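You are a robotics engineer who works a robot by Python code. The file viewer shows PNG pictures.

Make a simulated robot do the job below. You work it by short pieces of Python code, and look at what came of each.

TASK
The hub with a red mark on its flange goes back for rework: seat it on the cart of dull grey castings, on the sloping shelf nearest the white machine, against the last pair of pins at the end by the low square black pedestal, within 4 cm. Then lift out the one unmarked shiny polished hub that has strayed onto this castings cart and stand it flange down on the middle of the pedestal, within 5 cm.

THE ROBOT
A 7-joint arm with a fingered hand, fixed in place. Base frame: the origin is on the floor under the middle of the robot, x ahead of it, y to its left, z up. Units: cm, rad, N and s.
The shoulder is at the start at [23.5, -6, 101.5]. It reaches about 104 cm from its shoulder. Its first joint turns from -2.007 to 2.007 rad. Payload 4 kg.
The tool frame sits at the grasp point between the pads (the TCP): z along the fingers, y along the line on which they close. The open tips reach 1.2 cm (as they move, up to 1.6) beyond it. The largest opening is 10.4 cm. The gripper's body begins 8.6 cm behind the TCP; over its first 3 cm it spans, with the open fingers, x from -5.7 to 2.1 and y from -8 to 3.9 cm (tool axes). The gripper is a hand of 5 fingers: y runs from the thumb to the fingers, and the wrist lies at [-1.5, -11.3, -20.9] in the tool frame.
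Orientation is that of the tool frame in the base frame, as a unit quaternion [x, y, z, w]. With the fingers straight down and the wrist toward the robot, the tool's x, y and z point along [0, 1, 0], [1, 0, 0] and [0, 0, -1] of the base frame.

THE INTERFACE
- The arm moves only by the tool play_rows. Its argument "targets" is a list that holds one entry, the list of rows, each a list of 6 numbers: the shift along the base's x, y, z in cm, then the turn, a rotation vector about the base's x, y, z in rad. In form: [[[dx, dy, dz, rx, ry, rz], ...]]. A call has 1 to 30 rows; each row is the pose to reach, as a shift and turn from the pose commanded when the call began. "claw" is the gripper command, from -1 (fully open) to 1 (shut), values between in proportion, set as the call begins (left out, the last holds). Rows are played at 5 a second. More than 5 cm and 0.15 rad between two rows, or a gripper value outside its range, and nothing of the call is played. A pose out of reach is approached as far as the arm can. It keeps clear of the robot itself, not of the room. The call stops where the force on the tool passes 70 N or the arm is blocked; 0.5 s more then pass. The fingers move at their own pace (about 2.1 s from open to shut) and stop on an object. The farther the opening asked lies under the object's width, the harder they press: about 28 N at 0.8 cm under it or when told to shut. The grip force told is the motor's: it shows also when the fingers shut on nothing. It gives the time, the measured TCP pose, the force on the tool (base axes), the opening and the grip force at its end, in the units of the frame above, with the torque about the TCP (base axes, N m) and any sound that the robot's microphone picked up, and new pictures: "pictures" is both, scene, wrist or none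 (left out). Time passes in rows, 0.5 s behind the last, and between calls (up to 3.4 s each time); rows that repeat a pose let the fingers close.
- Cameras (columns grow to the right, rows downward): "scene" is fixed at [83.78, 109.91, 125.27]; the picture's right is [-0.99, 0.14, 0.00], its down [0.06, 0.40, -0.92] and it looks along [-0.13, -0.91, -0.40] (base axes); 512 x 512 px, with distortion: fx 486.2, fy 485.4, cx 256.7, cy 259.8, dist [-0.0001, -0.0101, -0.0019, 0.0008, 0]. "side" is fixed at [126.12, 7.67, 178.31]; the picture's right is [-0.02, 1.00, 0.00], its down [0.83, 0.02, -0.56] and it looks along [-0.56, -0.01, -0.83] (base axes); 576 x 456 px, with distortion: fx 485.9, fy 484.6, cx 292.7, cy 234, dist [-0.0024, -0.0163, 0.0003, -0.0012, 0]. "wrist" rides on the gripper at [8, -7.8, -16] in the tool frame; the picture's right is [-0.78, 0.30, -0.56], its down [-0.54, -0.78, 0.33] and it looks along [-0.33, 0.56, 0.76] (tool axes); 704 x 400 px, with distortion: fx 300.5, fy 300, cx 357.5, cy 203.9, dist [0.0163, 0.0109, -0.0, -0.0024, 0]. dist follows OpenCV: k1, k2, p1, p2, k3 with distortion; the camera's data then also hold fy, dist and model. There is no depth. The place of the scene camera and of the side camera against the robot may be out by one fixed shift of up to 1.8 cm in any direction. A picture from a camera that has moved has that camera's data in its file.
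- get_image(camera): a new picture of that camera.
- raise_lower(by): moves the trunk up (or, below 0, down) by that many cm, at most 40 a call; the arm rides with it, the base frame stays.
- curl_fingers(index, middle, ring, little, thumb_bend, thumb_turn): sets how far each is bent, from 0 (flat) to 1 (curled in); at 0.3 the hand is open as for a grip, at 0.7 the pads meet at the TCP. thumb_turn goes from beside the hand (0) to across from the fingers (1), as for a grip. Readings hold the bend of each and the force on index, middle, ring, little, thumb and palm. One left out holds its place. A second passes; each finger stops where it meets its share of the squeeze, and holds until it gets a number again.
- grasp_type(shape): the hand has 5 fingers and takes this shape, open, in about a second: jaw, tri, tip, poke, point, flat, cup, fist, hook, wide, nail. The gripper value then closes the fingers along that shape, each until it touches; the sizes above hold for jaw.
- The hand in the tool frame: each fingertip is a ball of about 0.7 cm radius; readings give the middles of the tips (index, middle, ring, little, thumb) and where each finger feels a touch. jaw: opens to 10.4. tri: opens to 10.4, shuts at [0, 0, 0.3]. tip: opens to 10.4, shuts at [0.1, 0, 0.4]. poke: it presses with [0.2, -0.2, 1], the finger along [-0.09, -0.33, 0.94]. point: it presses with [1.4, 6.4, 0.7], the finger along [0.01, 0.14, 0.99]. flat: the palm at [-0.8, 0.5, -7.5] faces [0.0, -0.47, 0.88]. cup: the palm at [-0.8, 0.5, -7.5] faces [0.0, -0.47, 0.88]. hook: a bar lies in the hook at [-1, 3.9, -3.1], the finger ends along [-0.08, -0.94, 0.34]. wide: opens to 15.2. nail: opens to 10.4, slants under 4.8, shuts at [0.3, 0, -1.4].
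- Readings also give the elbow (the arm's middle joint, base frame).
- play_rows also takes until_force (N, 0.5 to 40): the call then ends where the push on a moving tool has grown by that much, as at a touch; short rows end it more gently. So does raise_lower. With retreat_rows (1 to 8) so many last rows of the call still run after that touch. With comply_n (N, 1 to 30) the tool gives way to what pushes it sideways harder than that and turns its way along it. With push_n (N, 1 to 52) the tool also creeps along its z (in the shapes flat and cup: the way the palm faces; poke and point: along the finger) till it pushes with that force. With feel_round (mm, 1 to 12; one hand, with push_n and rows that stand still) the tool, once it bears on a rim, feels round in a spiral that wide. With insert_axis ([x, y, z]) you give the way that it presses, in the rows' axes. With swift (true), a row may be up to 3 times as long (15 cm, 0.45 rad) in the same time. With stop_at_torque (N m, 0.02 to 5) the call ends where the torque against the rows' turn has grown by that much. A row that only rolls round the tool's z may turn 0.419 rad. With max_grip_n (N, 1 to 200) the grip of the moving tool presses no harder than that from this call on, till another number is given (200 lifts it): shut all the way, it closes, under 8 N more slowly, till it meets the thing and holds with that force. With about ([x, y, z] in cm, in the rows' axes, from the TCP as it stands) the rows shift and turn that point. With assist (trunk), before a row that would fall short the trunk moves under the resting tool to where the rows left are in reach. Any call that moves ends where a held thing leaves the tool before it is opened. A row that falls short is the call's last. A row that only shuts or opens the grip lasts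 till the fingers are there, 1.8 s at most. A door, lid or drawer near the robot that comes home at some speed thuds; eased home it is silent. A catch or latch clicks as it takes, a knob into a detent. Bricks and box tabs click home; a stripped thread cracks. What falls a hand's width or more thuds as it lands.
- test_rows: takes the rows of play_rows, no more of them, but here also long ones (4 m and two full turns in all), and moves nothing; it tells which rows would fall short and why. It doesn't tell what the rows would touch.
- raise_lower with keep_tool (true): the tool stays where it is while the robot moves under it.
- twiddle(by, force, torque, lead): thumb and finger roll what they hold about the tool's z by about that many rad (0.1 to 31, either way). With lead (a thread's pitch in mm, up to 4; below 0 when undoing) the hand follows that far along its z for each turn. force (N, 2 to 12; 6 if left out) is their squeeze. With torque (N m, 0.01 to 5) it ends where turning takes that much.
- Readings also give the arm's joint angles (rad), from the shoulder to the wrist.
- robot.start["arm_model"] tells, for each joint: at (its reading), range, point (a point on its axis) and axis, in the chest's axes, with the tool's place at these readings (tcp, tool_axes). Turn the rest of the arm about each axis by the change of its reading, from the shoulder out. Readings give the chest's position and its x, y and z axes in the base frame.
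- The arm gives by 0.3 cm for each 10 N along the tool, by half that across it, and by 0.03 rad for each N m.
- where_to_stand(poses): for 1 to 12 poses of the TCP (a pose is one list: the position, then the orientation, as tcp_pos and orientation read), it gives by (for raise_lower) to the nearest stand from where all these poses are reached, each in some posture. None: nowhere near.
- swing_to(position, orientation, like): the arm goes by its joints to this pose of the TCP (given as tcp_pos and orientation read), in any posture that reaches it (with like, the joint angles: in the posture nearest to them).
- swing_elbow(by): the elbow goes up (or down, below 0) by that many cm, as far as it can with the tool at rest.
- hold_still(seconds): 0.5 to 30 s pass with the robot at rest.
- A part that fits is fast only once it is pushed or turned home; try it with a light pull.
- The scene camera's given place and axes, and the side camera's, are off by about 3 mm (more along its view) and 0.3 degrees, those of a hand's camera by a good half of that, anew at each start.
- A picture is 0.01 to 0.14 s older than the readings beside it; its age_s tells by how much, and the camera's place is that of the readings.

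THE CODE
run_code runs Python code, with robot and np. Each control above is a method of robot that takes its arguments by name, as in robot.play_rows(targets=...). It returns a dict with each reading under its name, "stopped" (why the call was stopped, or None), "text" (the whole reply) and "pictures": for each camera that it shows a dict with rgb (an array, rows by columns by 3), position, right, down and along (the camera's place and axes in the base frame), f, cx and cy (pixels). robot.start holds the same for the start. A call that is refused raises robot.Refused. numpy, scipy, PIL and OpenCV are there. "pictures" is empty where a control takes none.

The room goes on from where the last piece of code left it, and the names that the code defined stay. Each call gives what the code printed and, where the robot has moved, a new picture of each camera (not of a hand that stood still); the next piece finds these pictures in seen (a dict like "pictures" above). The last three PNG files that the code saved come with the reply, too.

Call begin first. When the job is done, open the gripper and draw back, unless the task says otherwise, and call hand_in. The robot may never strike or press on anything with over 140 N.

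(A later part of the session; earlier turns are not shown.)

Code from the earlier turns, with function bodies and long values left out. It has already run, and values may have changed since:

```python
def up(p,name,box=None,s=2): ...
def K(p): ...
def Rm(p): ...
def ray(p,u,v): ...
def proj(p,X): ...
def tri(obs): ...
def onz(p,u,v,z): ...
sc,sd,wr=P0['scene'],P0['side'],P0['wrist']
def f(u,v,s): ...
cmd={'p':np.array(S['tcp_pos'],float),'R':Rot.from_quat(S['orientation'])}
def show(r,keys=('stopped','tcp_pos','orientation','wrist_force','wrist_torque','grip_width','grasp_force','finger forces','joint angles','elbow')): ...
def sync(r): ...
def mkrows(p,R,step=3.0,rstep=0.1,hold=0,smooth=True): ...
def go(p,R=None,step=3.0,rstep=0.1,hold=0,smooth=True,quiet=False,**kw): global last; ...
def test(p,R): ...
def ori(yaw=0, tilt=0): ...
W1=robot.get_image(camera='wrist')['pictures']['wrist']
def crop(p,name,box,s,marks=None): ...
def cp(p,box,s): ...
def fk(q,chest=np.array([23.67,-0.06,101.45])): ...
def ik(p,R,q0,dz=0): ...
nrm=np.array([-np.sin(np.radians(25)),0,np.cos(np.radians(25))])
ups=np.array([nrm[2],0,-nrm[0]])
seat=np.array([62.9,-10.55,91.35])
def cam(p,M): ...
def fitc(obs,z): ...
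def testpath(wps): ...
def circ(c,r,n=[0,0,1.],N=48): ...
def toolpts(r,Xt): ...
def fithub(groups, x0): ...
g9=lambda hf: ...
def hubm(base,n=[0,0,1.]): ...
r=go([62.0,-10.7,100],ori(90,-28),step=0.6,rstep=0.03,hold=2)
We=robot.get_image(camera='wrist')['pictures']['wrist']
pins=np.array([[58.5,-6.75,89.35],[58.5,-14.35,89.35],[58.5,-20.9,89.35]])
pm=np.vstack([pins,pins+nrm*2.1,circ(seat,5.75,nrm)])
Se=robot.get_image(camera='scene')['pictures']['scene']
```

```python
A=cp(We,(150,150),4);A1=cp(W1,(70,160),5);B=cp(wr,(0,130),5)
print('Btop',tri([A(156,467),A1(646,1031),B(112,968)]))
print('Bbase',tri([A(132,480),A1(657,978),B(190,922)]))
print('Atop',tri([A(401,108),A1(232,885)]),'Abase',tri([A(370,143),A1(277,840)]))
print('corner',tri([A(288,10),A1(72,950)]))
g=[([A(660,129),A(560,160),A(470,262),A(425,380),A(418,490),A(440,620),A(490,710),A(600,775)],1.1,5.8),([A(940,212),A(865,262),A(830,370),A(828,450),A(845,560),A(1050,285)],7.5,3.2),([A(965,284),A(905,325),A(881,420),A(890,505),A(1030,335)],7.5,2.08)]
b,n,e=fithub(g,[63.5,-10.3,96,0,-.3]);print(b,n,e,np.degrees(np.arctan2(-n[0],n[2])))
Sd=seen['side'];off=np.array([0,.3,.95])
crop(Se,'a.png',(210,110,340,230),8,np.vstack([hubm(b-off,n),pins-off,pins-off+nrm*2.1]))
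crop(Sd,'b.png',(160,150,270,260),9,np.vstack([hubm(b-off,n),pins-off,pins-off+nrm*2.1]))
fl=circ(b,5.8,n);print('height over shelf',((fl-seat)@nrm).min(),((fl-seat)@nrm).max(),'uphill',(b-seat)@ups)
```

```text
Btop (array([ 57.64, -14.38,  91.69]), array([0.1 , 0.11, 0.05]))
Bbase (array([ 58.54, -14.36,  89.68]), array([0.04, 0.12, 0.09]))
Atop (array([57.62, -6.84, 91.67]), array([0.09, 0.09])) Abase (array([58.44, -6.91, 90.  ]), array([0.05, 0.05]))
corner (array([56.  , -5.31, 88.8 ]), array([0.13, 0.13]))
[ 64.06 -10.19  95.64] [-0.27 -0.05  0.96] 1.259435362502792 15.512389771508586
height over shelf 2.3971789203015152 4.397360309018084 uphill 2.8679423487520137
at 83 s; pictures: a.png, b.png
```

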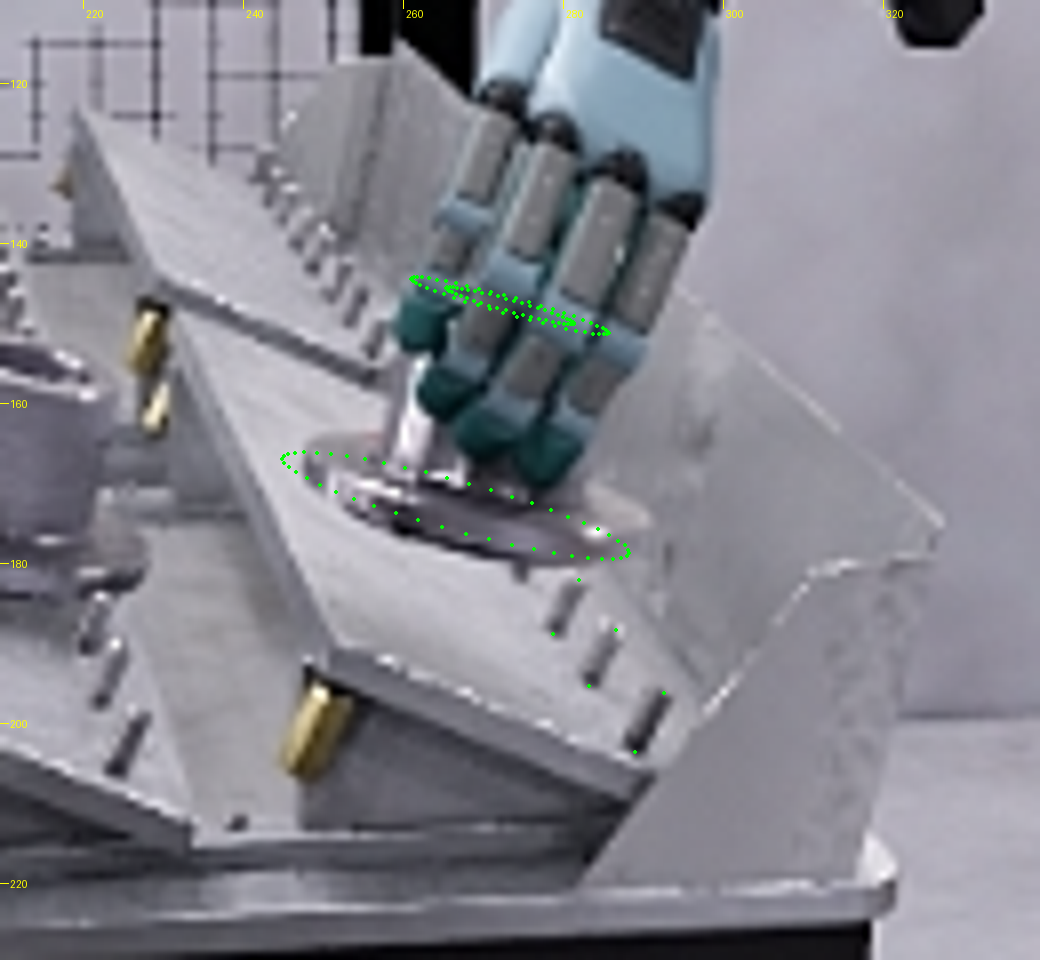

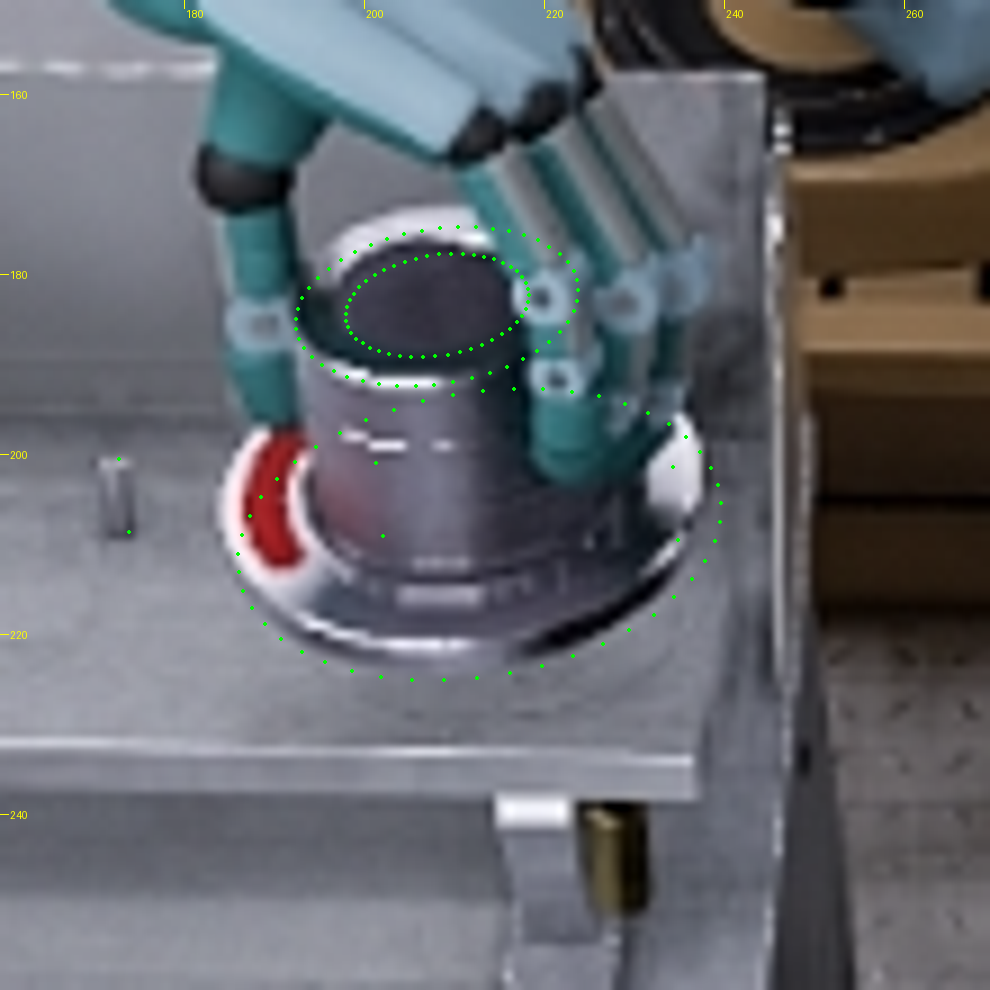

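```python
p1=cmd['p']-ups*1.5-nrm*1.5+[0,0.05,0]
r=go(p1,step=0.5,until_force=5)
r=go(cmd['p']-nrm*1.6,step=0.25,smooth=False,until_force=4)
def look(box=(150,150,450,390)):
    r=robot.hold_still(seconds=0.6)
    print({k:r.get(k) for k in('tcp_pos','mean force','wrist_torque','finger forces','grip_width','touch')})
    w=robot.get_image(camera='wrist')['pictures']['wrist'];s=robot.get_image(camera='scene')['pictures']['scene'];d=robot.get_image(camera='side')['pictures']['side']
    crop(w,'a.png',box,4);crop(s,'b.png',(210,120,340,230),8);crop(d,'c.png',(160,160,270,260),8)
    return w
w=look()
```

```text
stopped=None | tcp_pos=[61.45, -10.88, 97.88] | orientation=[0.002, 0.97, -0.005, 0.242] | wrist_force=[0.2, -0.1, -17.8] | wrist_torque=[-0.03, 0.12, 0.0] | grip_width=5.11 | grasp_force=28.4 | finger forces=[15.1, 7.2, 3.0, 0.1, 24.4, 0.1] | joint angles=[0.826, -0.222, 0.239, 2.206, 0.874, 1.307, -2.639] | elbow=[23.52, -1.57, 128.7]
STOP time_s: 88.0
tcp_pos: [62.05, -10.6, 96.64]
orientation: [0.002, 0.97, -0.005, 0.245]
wrist_force: [0.8, 0.2, -16.2]
wrist_torque: [-0.07, 0.02, 0.0]
grip_width: 5.11
grasp_force: 27.7
shape: jaw
bend: [0.46, 0.46, 0.52, 0.51, 0.55, 0.97]
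finger forces: [14.8, 7.2, 3.2, 0.1, 24.7, 0.1]
fingertips: [[0.86, 3.81, 0.43], [-1.25, 3.79, 0.57], [-2.75, 3.11, 0.01], [-4.33, 3.49, -1.11], [0.67, -3.58, 0.24]]
touch: [[0.69, 3.42, 0.47], [-1.1, 3.4, 0.43], [-2.42, 2.86, -0.11], -, [0.65, -3.1, 0.43]]
joint angles: [0.815, -0.201, 0.244, 2.224, 0.885, 1.269, -2.658]
elbow: [23.92, -2.28, 129.26]
joints allow a turn about the tool's z of: [0.524, -0.873]
trunk travel left (down, up): [-40.2, 50.8]
chest position: [26.3, -0.04, 86.63]
chest axes: [[1.0, 0.0, -0.0013], [0.0, 1.0, 0.0004], [0.0013, -0.0004, 1.0]]
stopped in row 7: the force on the tool changed by as much as was asked; the commanded pose now lies on the row's line, as far along as the tool got
stopped=stopped in row 7: the force on the tool changed by as much as was asked; the commanded pose now lies on the row's line, as far along as the tool got | tcp_pos=[62.05, -10.6, 96.64] | orientation=[0.002, 0.97, -0.005, 0.245] | wrist_force=[0.8, 0.2, -16.2] | wrist_torque=[-0.07, 0.02, 0.0] | grip_width=5.11 | grasp_force=27.7 | finger forces=[14.8, 7.2, 3.2, 0.1, 24.7, 0.1] | joint angles=[0.815, -0.201, 0.244, 2.224, 0.885, 1.269, -2.658] | elbow=[23.92, -2.28, 129.26]
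{'tcp_pos': [62.04, -10.6, 96.64], 'mean force': [-0.16, -0.05, -16.34], 'wrist_torque': [-0.06, -0.01, 0.01], 'finger forces': [14.7, 7.1, 3.2, 0.0, 24.5, 0.0], 'grip_width': 5.11, 'touch': [[0.7, 3.37, 0.48], [-1.02, 3.36, 0.3], [-2.42, 2.89, -0.12], None, [0.6, -3.16, 0.39]]}
at 89 s; pictures: scene, wrist, side, a.png, b.png, c.png
```

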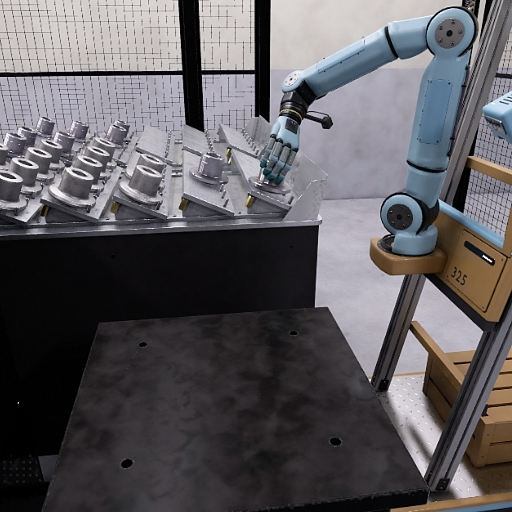

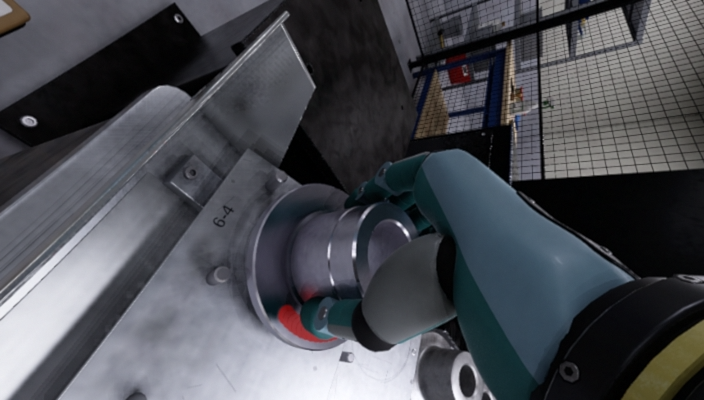

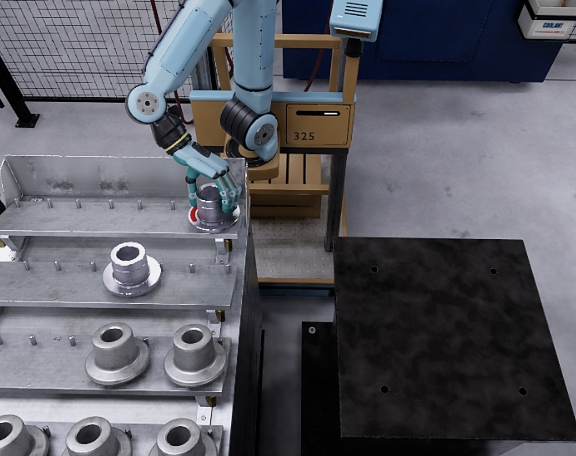

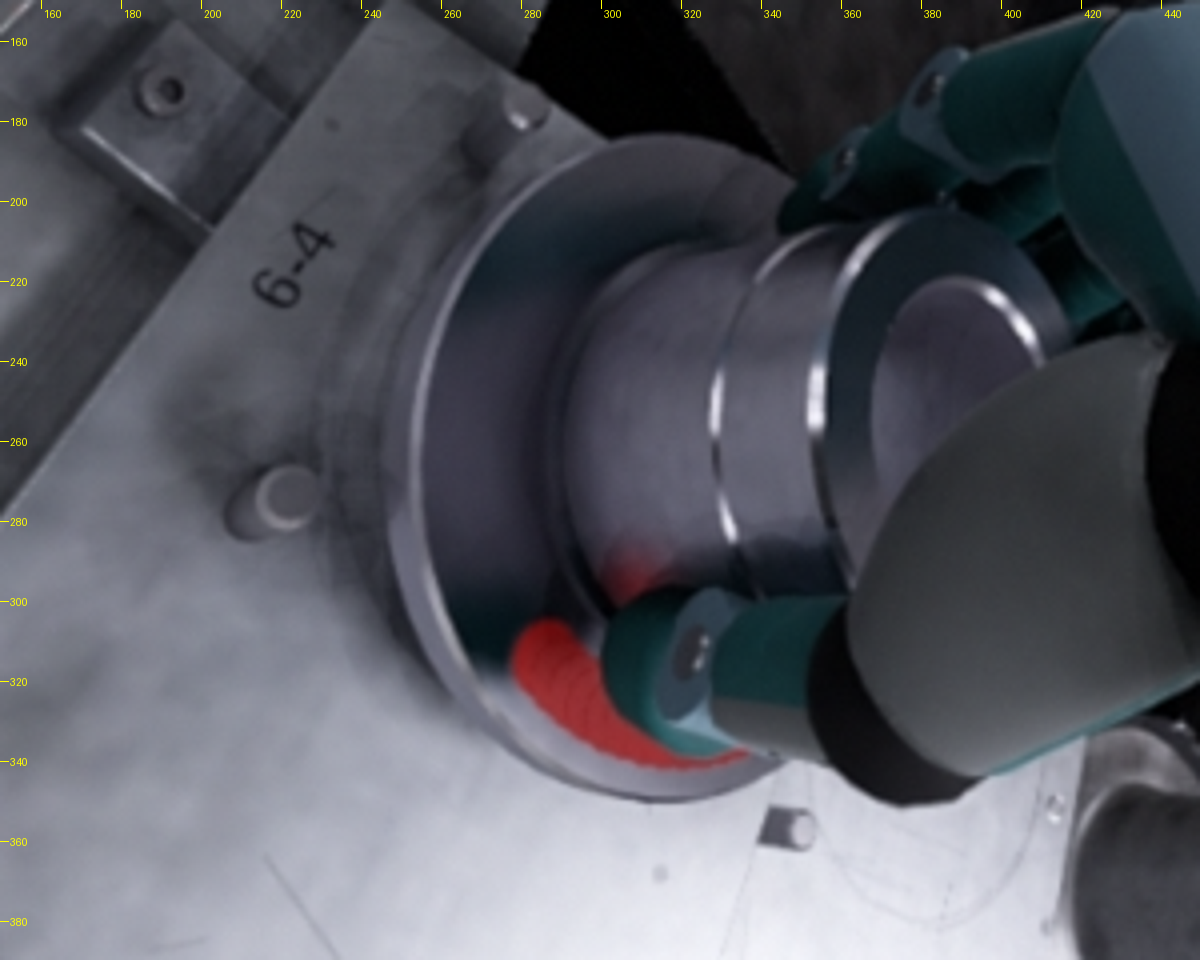

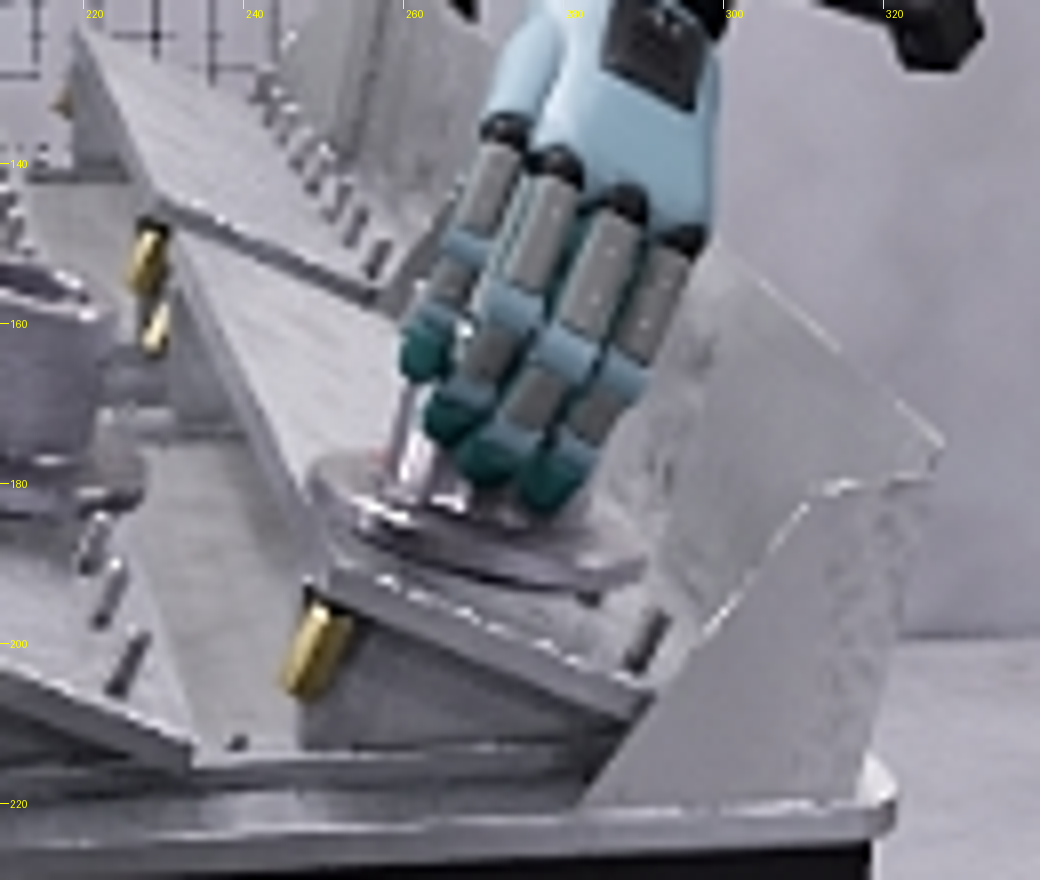

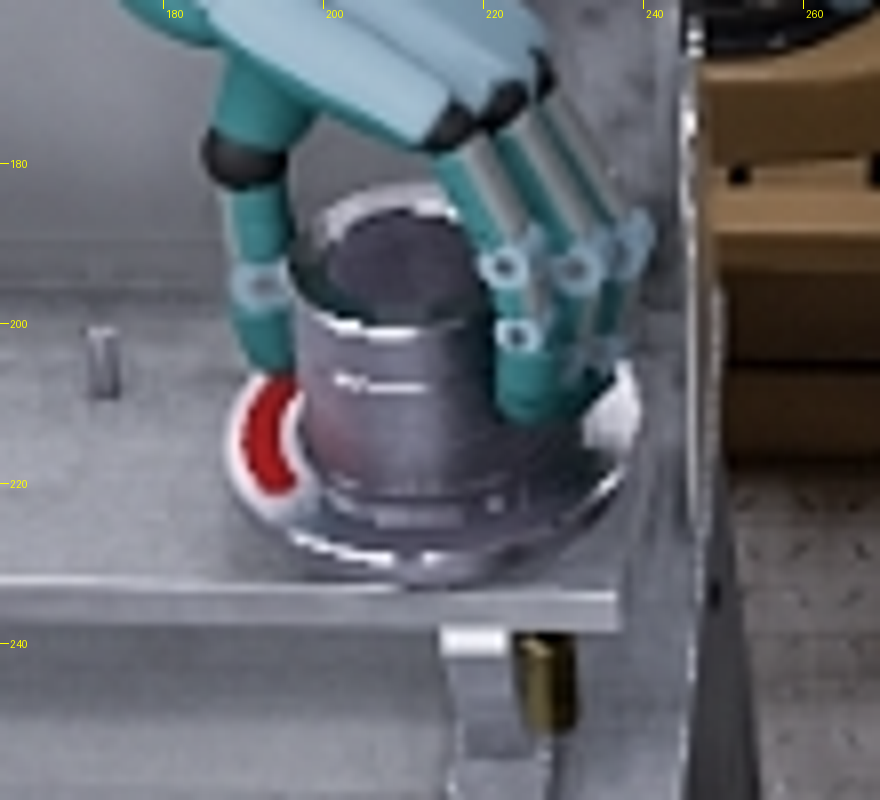

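```python
def nudge(d,**kw):
    d=np.array(d,float)
    r=robot.play_rows(targets=[[list(np.r_[d*t,0,0,0]) for t in(.34,.67,1,1,1,1)]],**kw);sync(r)
    F=np.array(r.get('mean force',r['wrist_force']))
    print(r['tcp_pos'],'F',F,'Fn',round(F@nrm,1),'Fu',round(F@ups,1),r['wrist_torque'],r['finger forces'],r['stopped'])
    return F
for i in range(5):
    F=nudge(-ups*0.2-nrm*0.27)
    if F@nrm>-5: break
w=look()
```

```text
[61.88, -10.69, 96.48] F [ -0.5    0.65 -14.81] Fn -13.2 Fu -6.7 [-0.04, -0.04, 0.01] [14.7, 7.5, 2.7, 0.0, 24.3, 0.0] None
[61.81, -10.69, 96.21] F [ -1.76   0.34 -13.78] Fn -11.7 Fu -7.4 [0.0, -0.09, 0.08] [14.6, 7.9, 2.6, 0.1, 24.6, 0.0] None
[61.64, -10.77, 95.85] F [ -3.99   0.13 -11.83] Fn -9.0 Fu -8.6 [-0.02, -0.12, 0.0] [16.0, 8.7, 1.2, 0.1, 26.5, 0.0] None
[61.78, -10.71, 95.61] F [ -5.98  -0.48 -10.36] Fn -6.9 Fu -9.8 [0.12, -0.1, 0.11] [16.1, 8.9, 1.0, 0.0, 26.7, 0.1] None
[61.59, -10.75, 95.5] F [-3.72 -0.01 -4.25] Fn -2.3 Fu -5.2 [0.17, -0.12, 0.02] [15.8, 9.4, 1.5, 0.0, 26.4, 0.0] None
{'tcp_pos': [61.59, -10.75, 95.5], 'mean force': [-3.25, 0.2, -4.34], 'wrist_torque': [0.16, -0.13, 0.02], 'finger forces': [15.8, 9.4, 1.5, 0.0, 26.2, 0.0], 'grip_width': 5.21, 'touch': [[0.55, 3.44, 0.46], [-1.06, 3.4, 0.41], [-2.51, 2.73, -0.05], None, [0.49, -2.97, 0.33]]}
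at 96 s; pictures: scene, wrist, side, a.png, b.png, c.png
```

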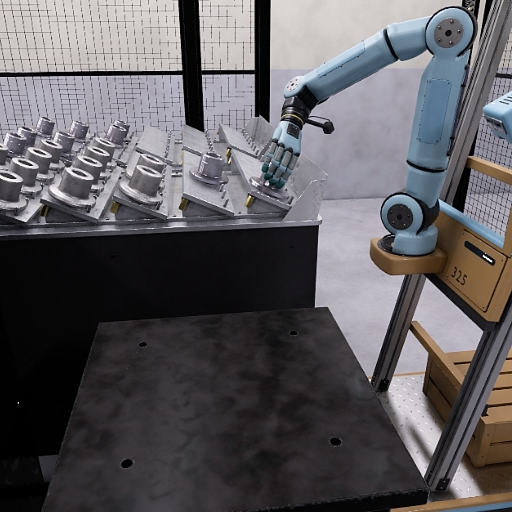

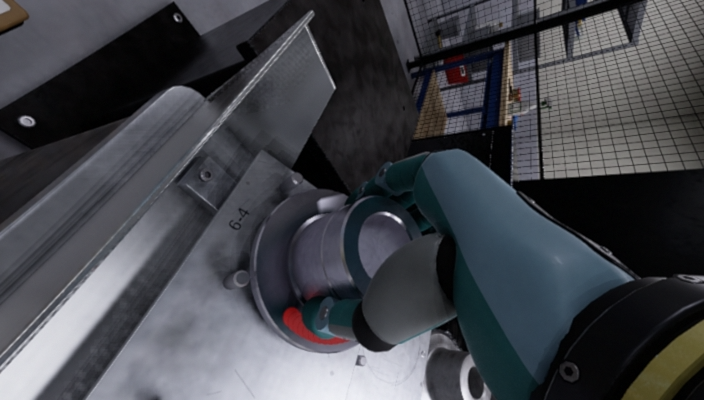

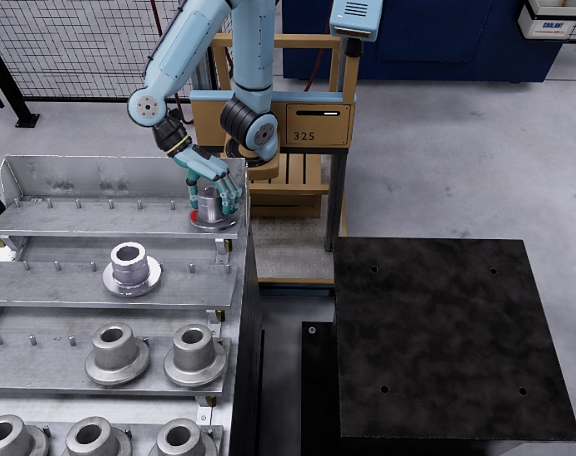

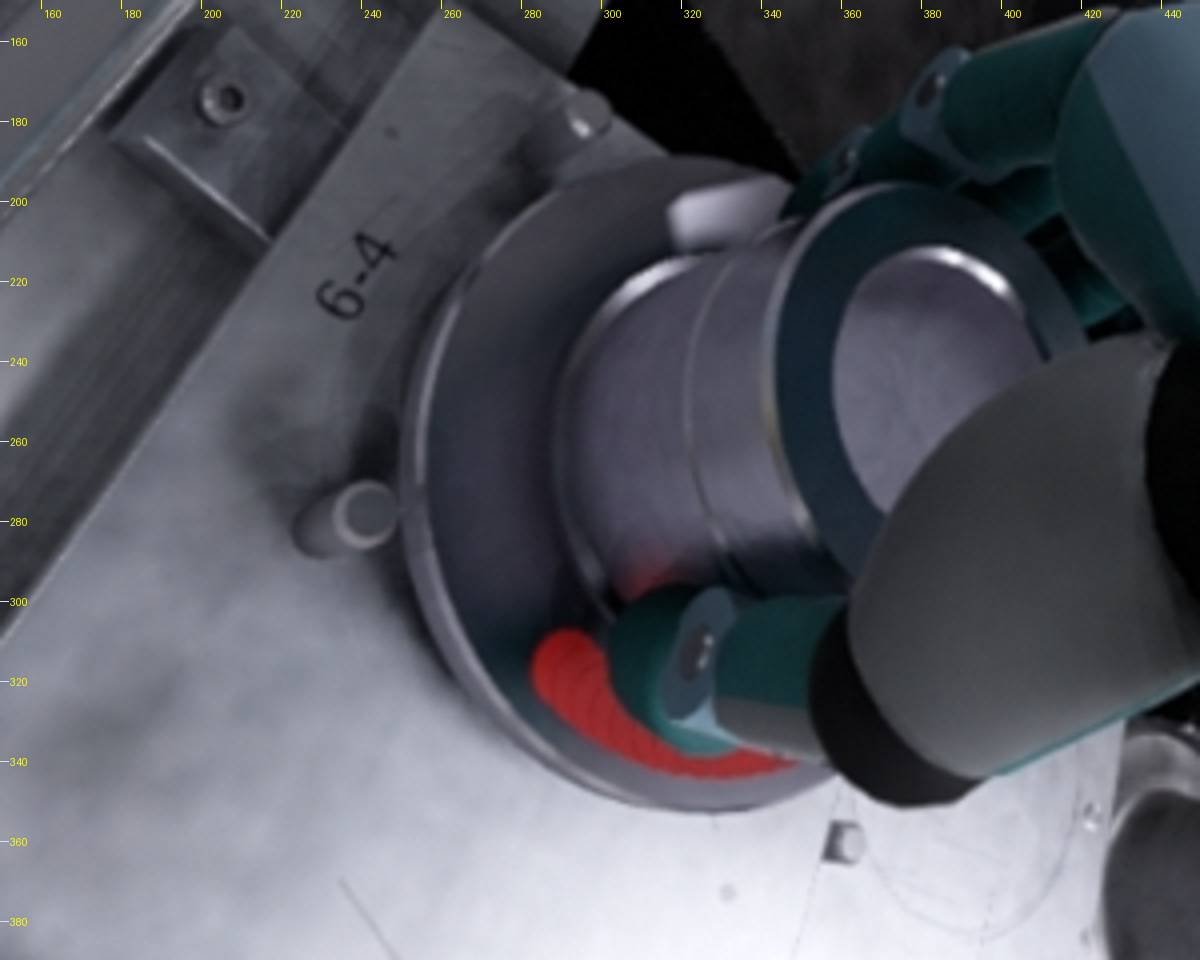

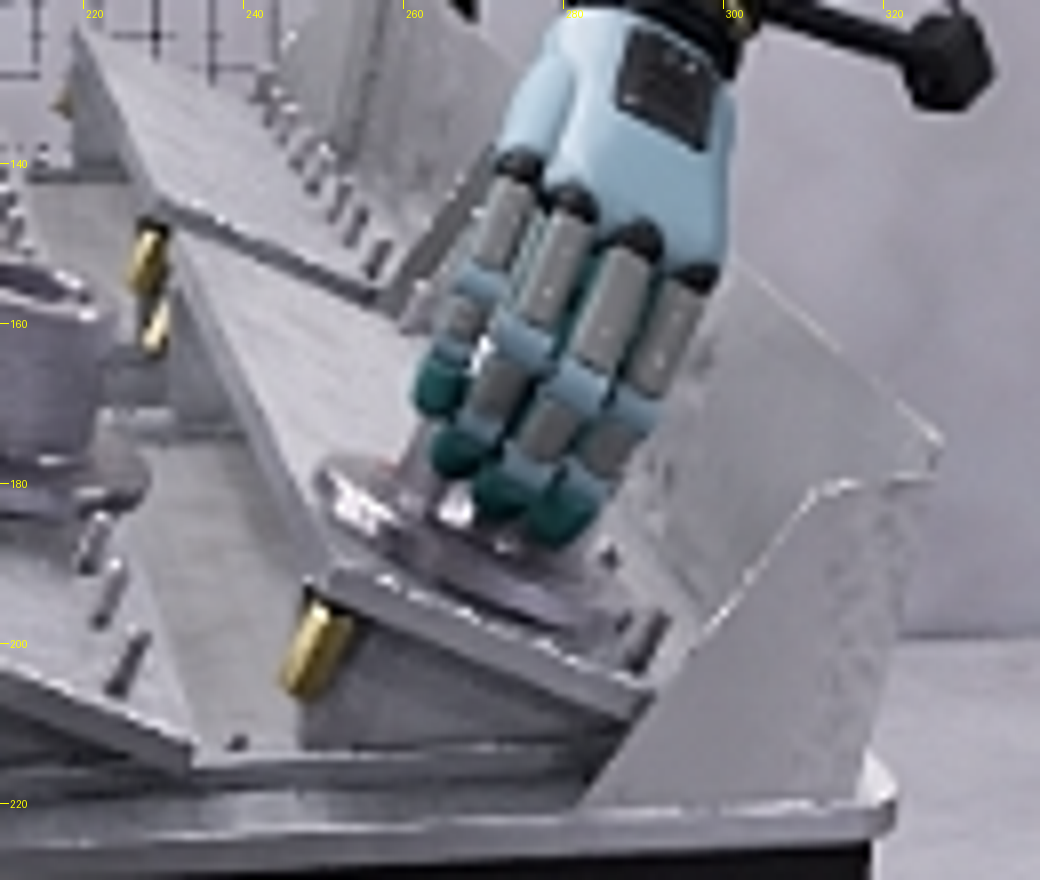

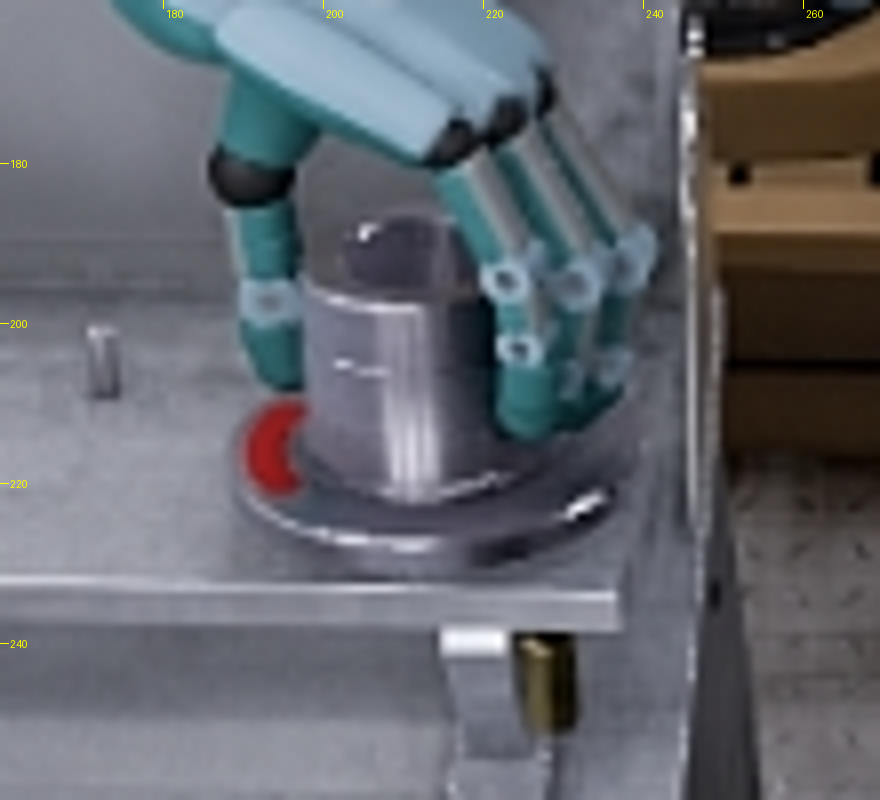

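```python
for i in range(6):
    F=nudge(-ups*0.22+np.array([0,-0.05,0])+nrm*0.02)
    if F@ups>2: break
w=look()
```

```text
[61.49, -10.81, 95.43] F [-1.62 -0.49 -3.63] Fn -2.6 Fu -3.0 [0.19, -0.14, -0.01] [15.4, 9.5, 2.3, 0.0, 26.7, 0.0] None
[61.15, -10.77, 95.21] F [-2.28  1.51 -3.33] Fn -2.1 Fu -3.5 [0.2, -0.1, 0.01] [16.2, 9.7, 2.7, 0.0, 25.9, 0.0] None
[60.98, -10.82, 95.27] F [ 3.83 -0.17 -4.03] Fn -5.3 Fu 1.8 [0.13, -0.09, 0.01] [15.5, 9.7, 3.8, 0.0, 26.2, 0.0] None
[60.94, -10.85, 95.24] F [ 5.99  2.34 -1.46] Fn -3.9 Fu 4.8 [0.13, -0.13, -0.01] [15.5, 9.1, 4.4, 0.0, 24.1, 0.0] None
{'tcp_pos': [60.94, -10.85, 95.24], 'mean force': [6.36, 2.41, -1.38], 'wrist_torque': [0.14, -0.11, 0.04], 'finger forces': [15.6, 9.1, 3.9, 0.0, 23.9, 0.0], 'grip_width': 5.1, 'touch': [[0.64, 3.5, 0.39], [-1.17, 3.52, 0.34], [-2.52, 2.87, 0.02], None, [0.41, -3.03, 0.31]]}
at 102 s; pictures: scene, wrist, side, a.png, b.png, c.png
```

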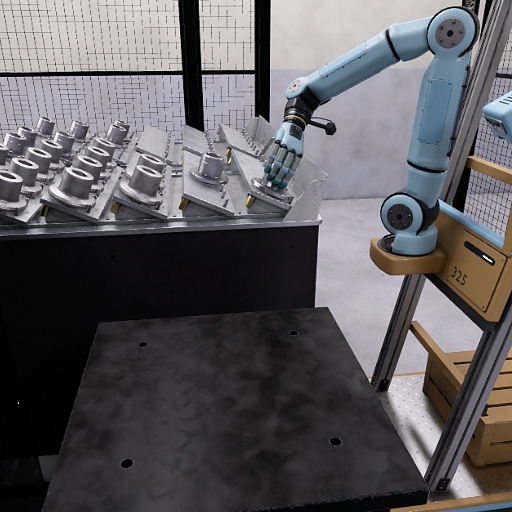

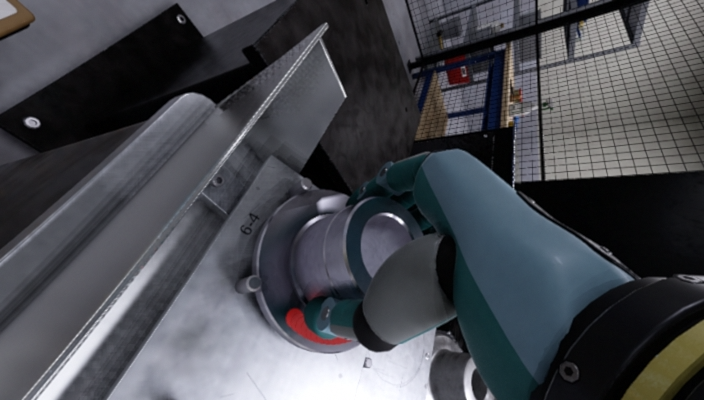

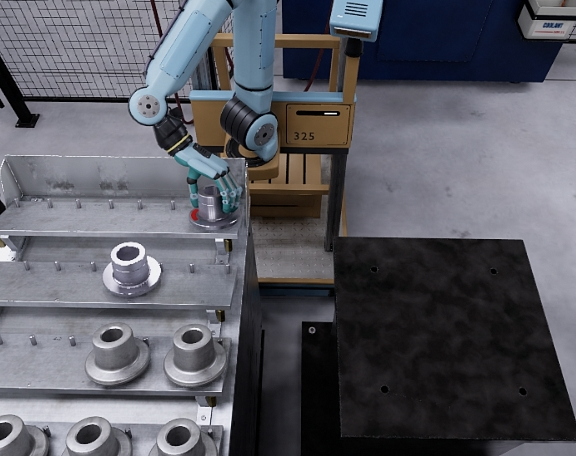

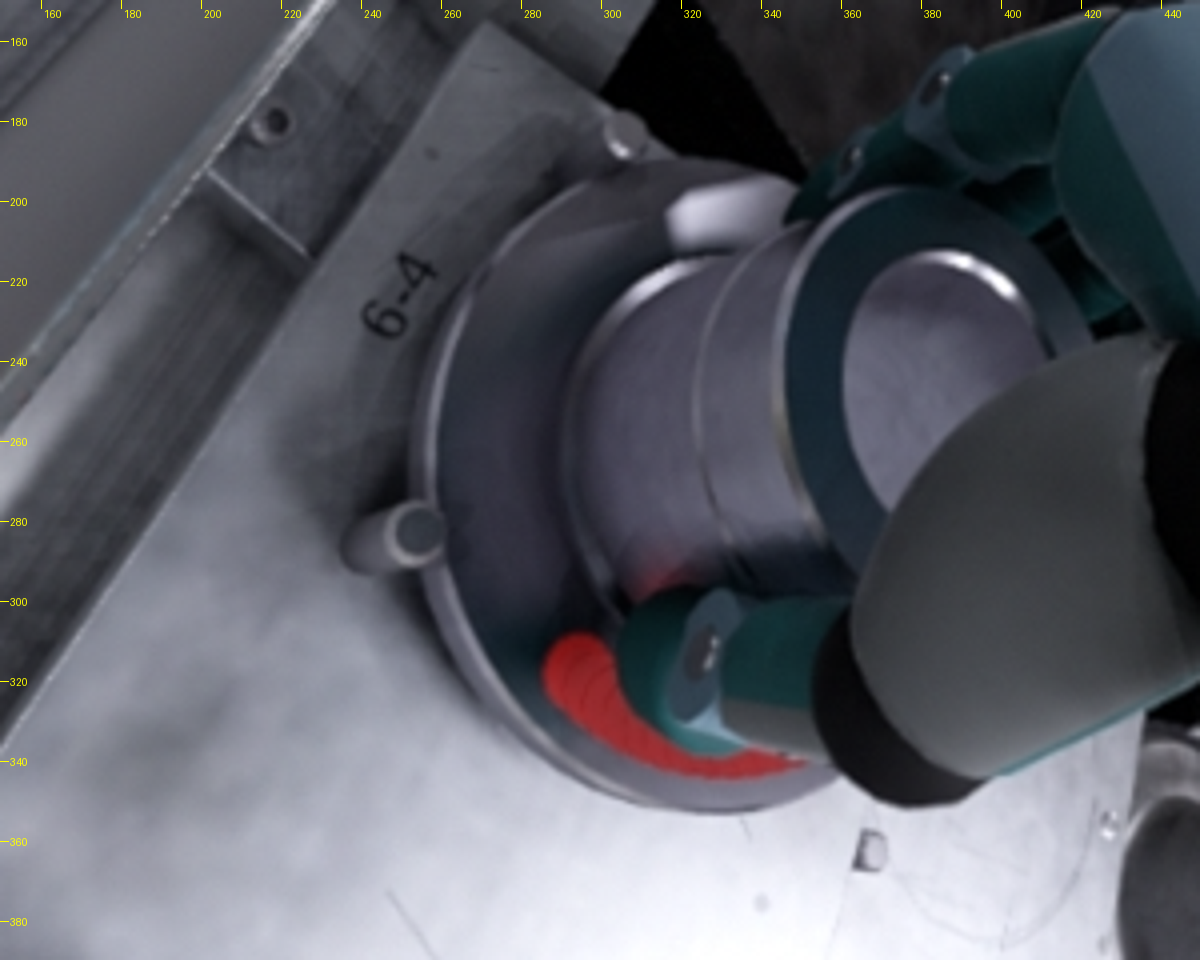

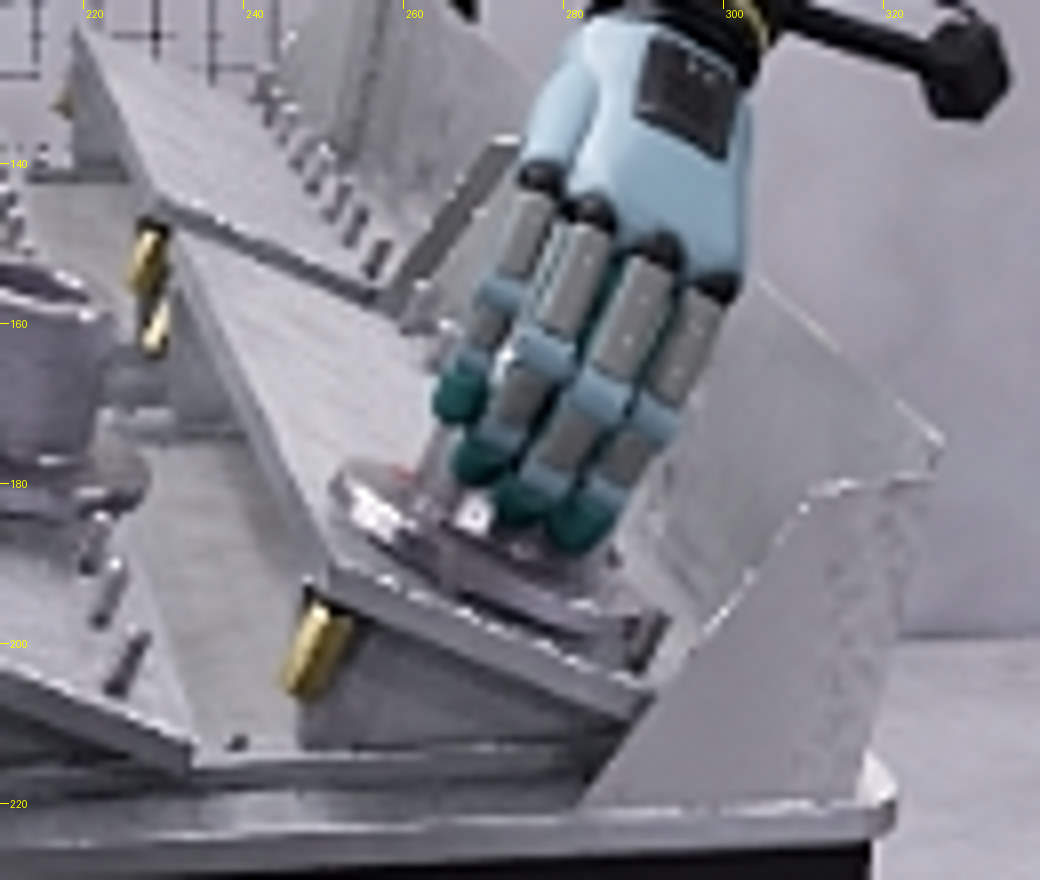

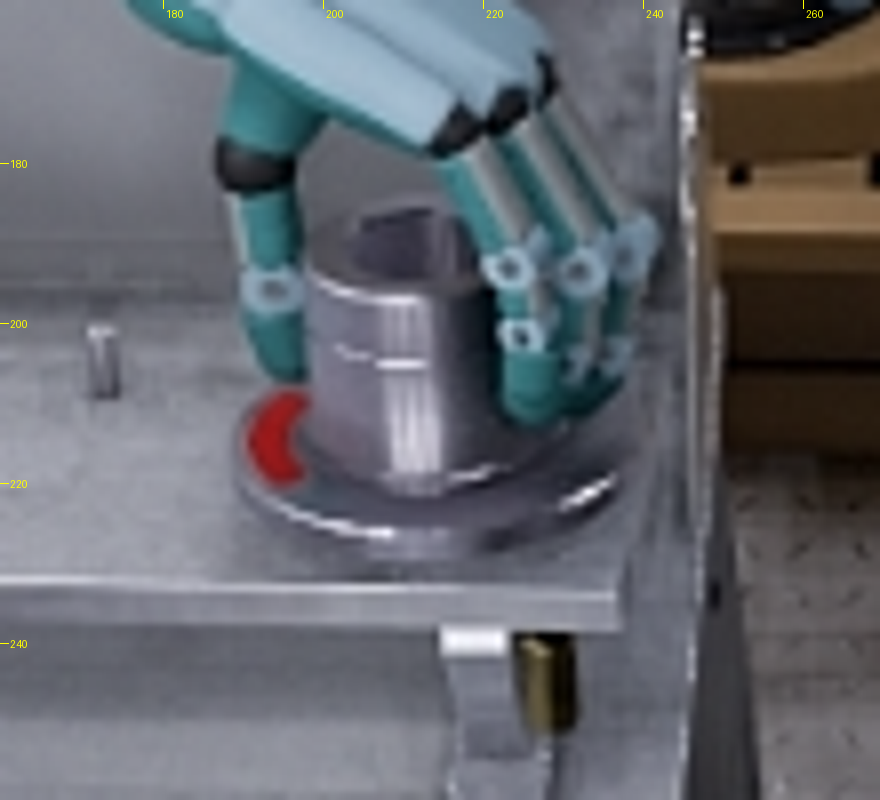

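```python
F=nudge(ups*0.12-nrm*0.08)
r=robot.play_rows(targets=[[[0]*6]*8],claw=-0.85);show(r);sync(r)
r=go(cmd['p']+nrm*4+np.array([0,0,3]),step=0.8,until_force=6)
r=go([64,-11,108],ori(90,-15),step=1.5,hold=1)
w=look((150,150,450,400))
```

```text
[60.96, -10.86, 95.24] F [ 4.3   2.89 -0.7 ] Fn -2.5 Fu 3.6 [0.07, -0.1, 0.09] [15.8, 8.9, 3.5, 0.0, 23.3, 0.1] None
stopped=None | tcp_pos=[60.87, -10.8, 95.22] | orientation=[-0.001, 0.969, -0.003, 0.247] | wrist_force=[0.4, 0.1, -0.7] | wrist_torque=[0.01, -0.02, 0.02] | grip_width=9.2 | grasp_force=0.1 | finger forces=[0.0, 0.0, 0.0, 0.0, 0.0, 0.0] | joint angles=[0.808, -0.204, 0.218, 2.269, 0.89, 1.258, -2.712] | elbow=[23.76, -1.93, 128.78]
stopped=None | tcp_pos=[59.22, -10.97, 101.11] | orientation=[0.002, 0.97, -0.003, 0.243] | wrist_force=[-1.2, 0.5, -0.2] | wrist_torque=[0.04, 0.02, 0.02] | grip_width=9.2 | grasp_force=0.1 | finger forces=[0.0, 0.0, 0.0, 0.0, 0.0, 0.1] | joint angles=[0.803, -0.283, 0.169, 2.171, 0.846, 1.405, -2.59] | elbow=[21.21, 0.22, 128.34]
stopped=None | tcp_pos=[64.18, -11.28, 107.27] | orientation=[0.004, 0.992, 0.0, 0.125] | wrist_force=[0.1, 0.3, -0.5] | wrist_torque=[0.01, -0.03, -0.03] | grip_width=9.2 | grasp_force=0.1 | finger forces=[0.0, 0.1, 0.0, 0.0, 0.0, 0.0] | joint angles=[0.752, -0.098, 0.274, 1.805, 0.702, 1.562, -2.183] | elbow=[26.91, -5.1, 129.31]
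{'tcp_pos': [64.18, -11.29, 107.27], 'mean force': [0.08, -0.24, 0.16], 'wrist_torque': [-0.03, -0.01, 0.01], 'finger forces': [0.0, 0.0, 0.1, 0.0, 0.0, 0.1], 'grip_width': 9.2, 'touch': None}
at 114 s; pictures: scene, wrist, side, a.png, b.png, c.png
```

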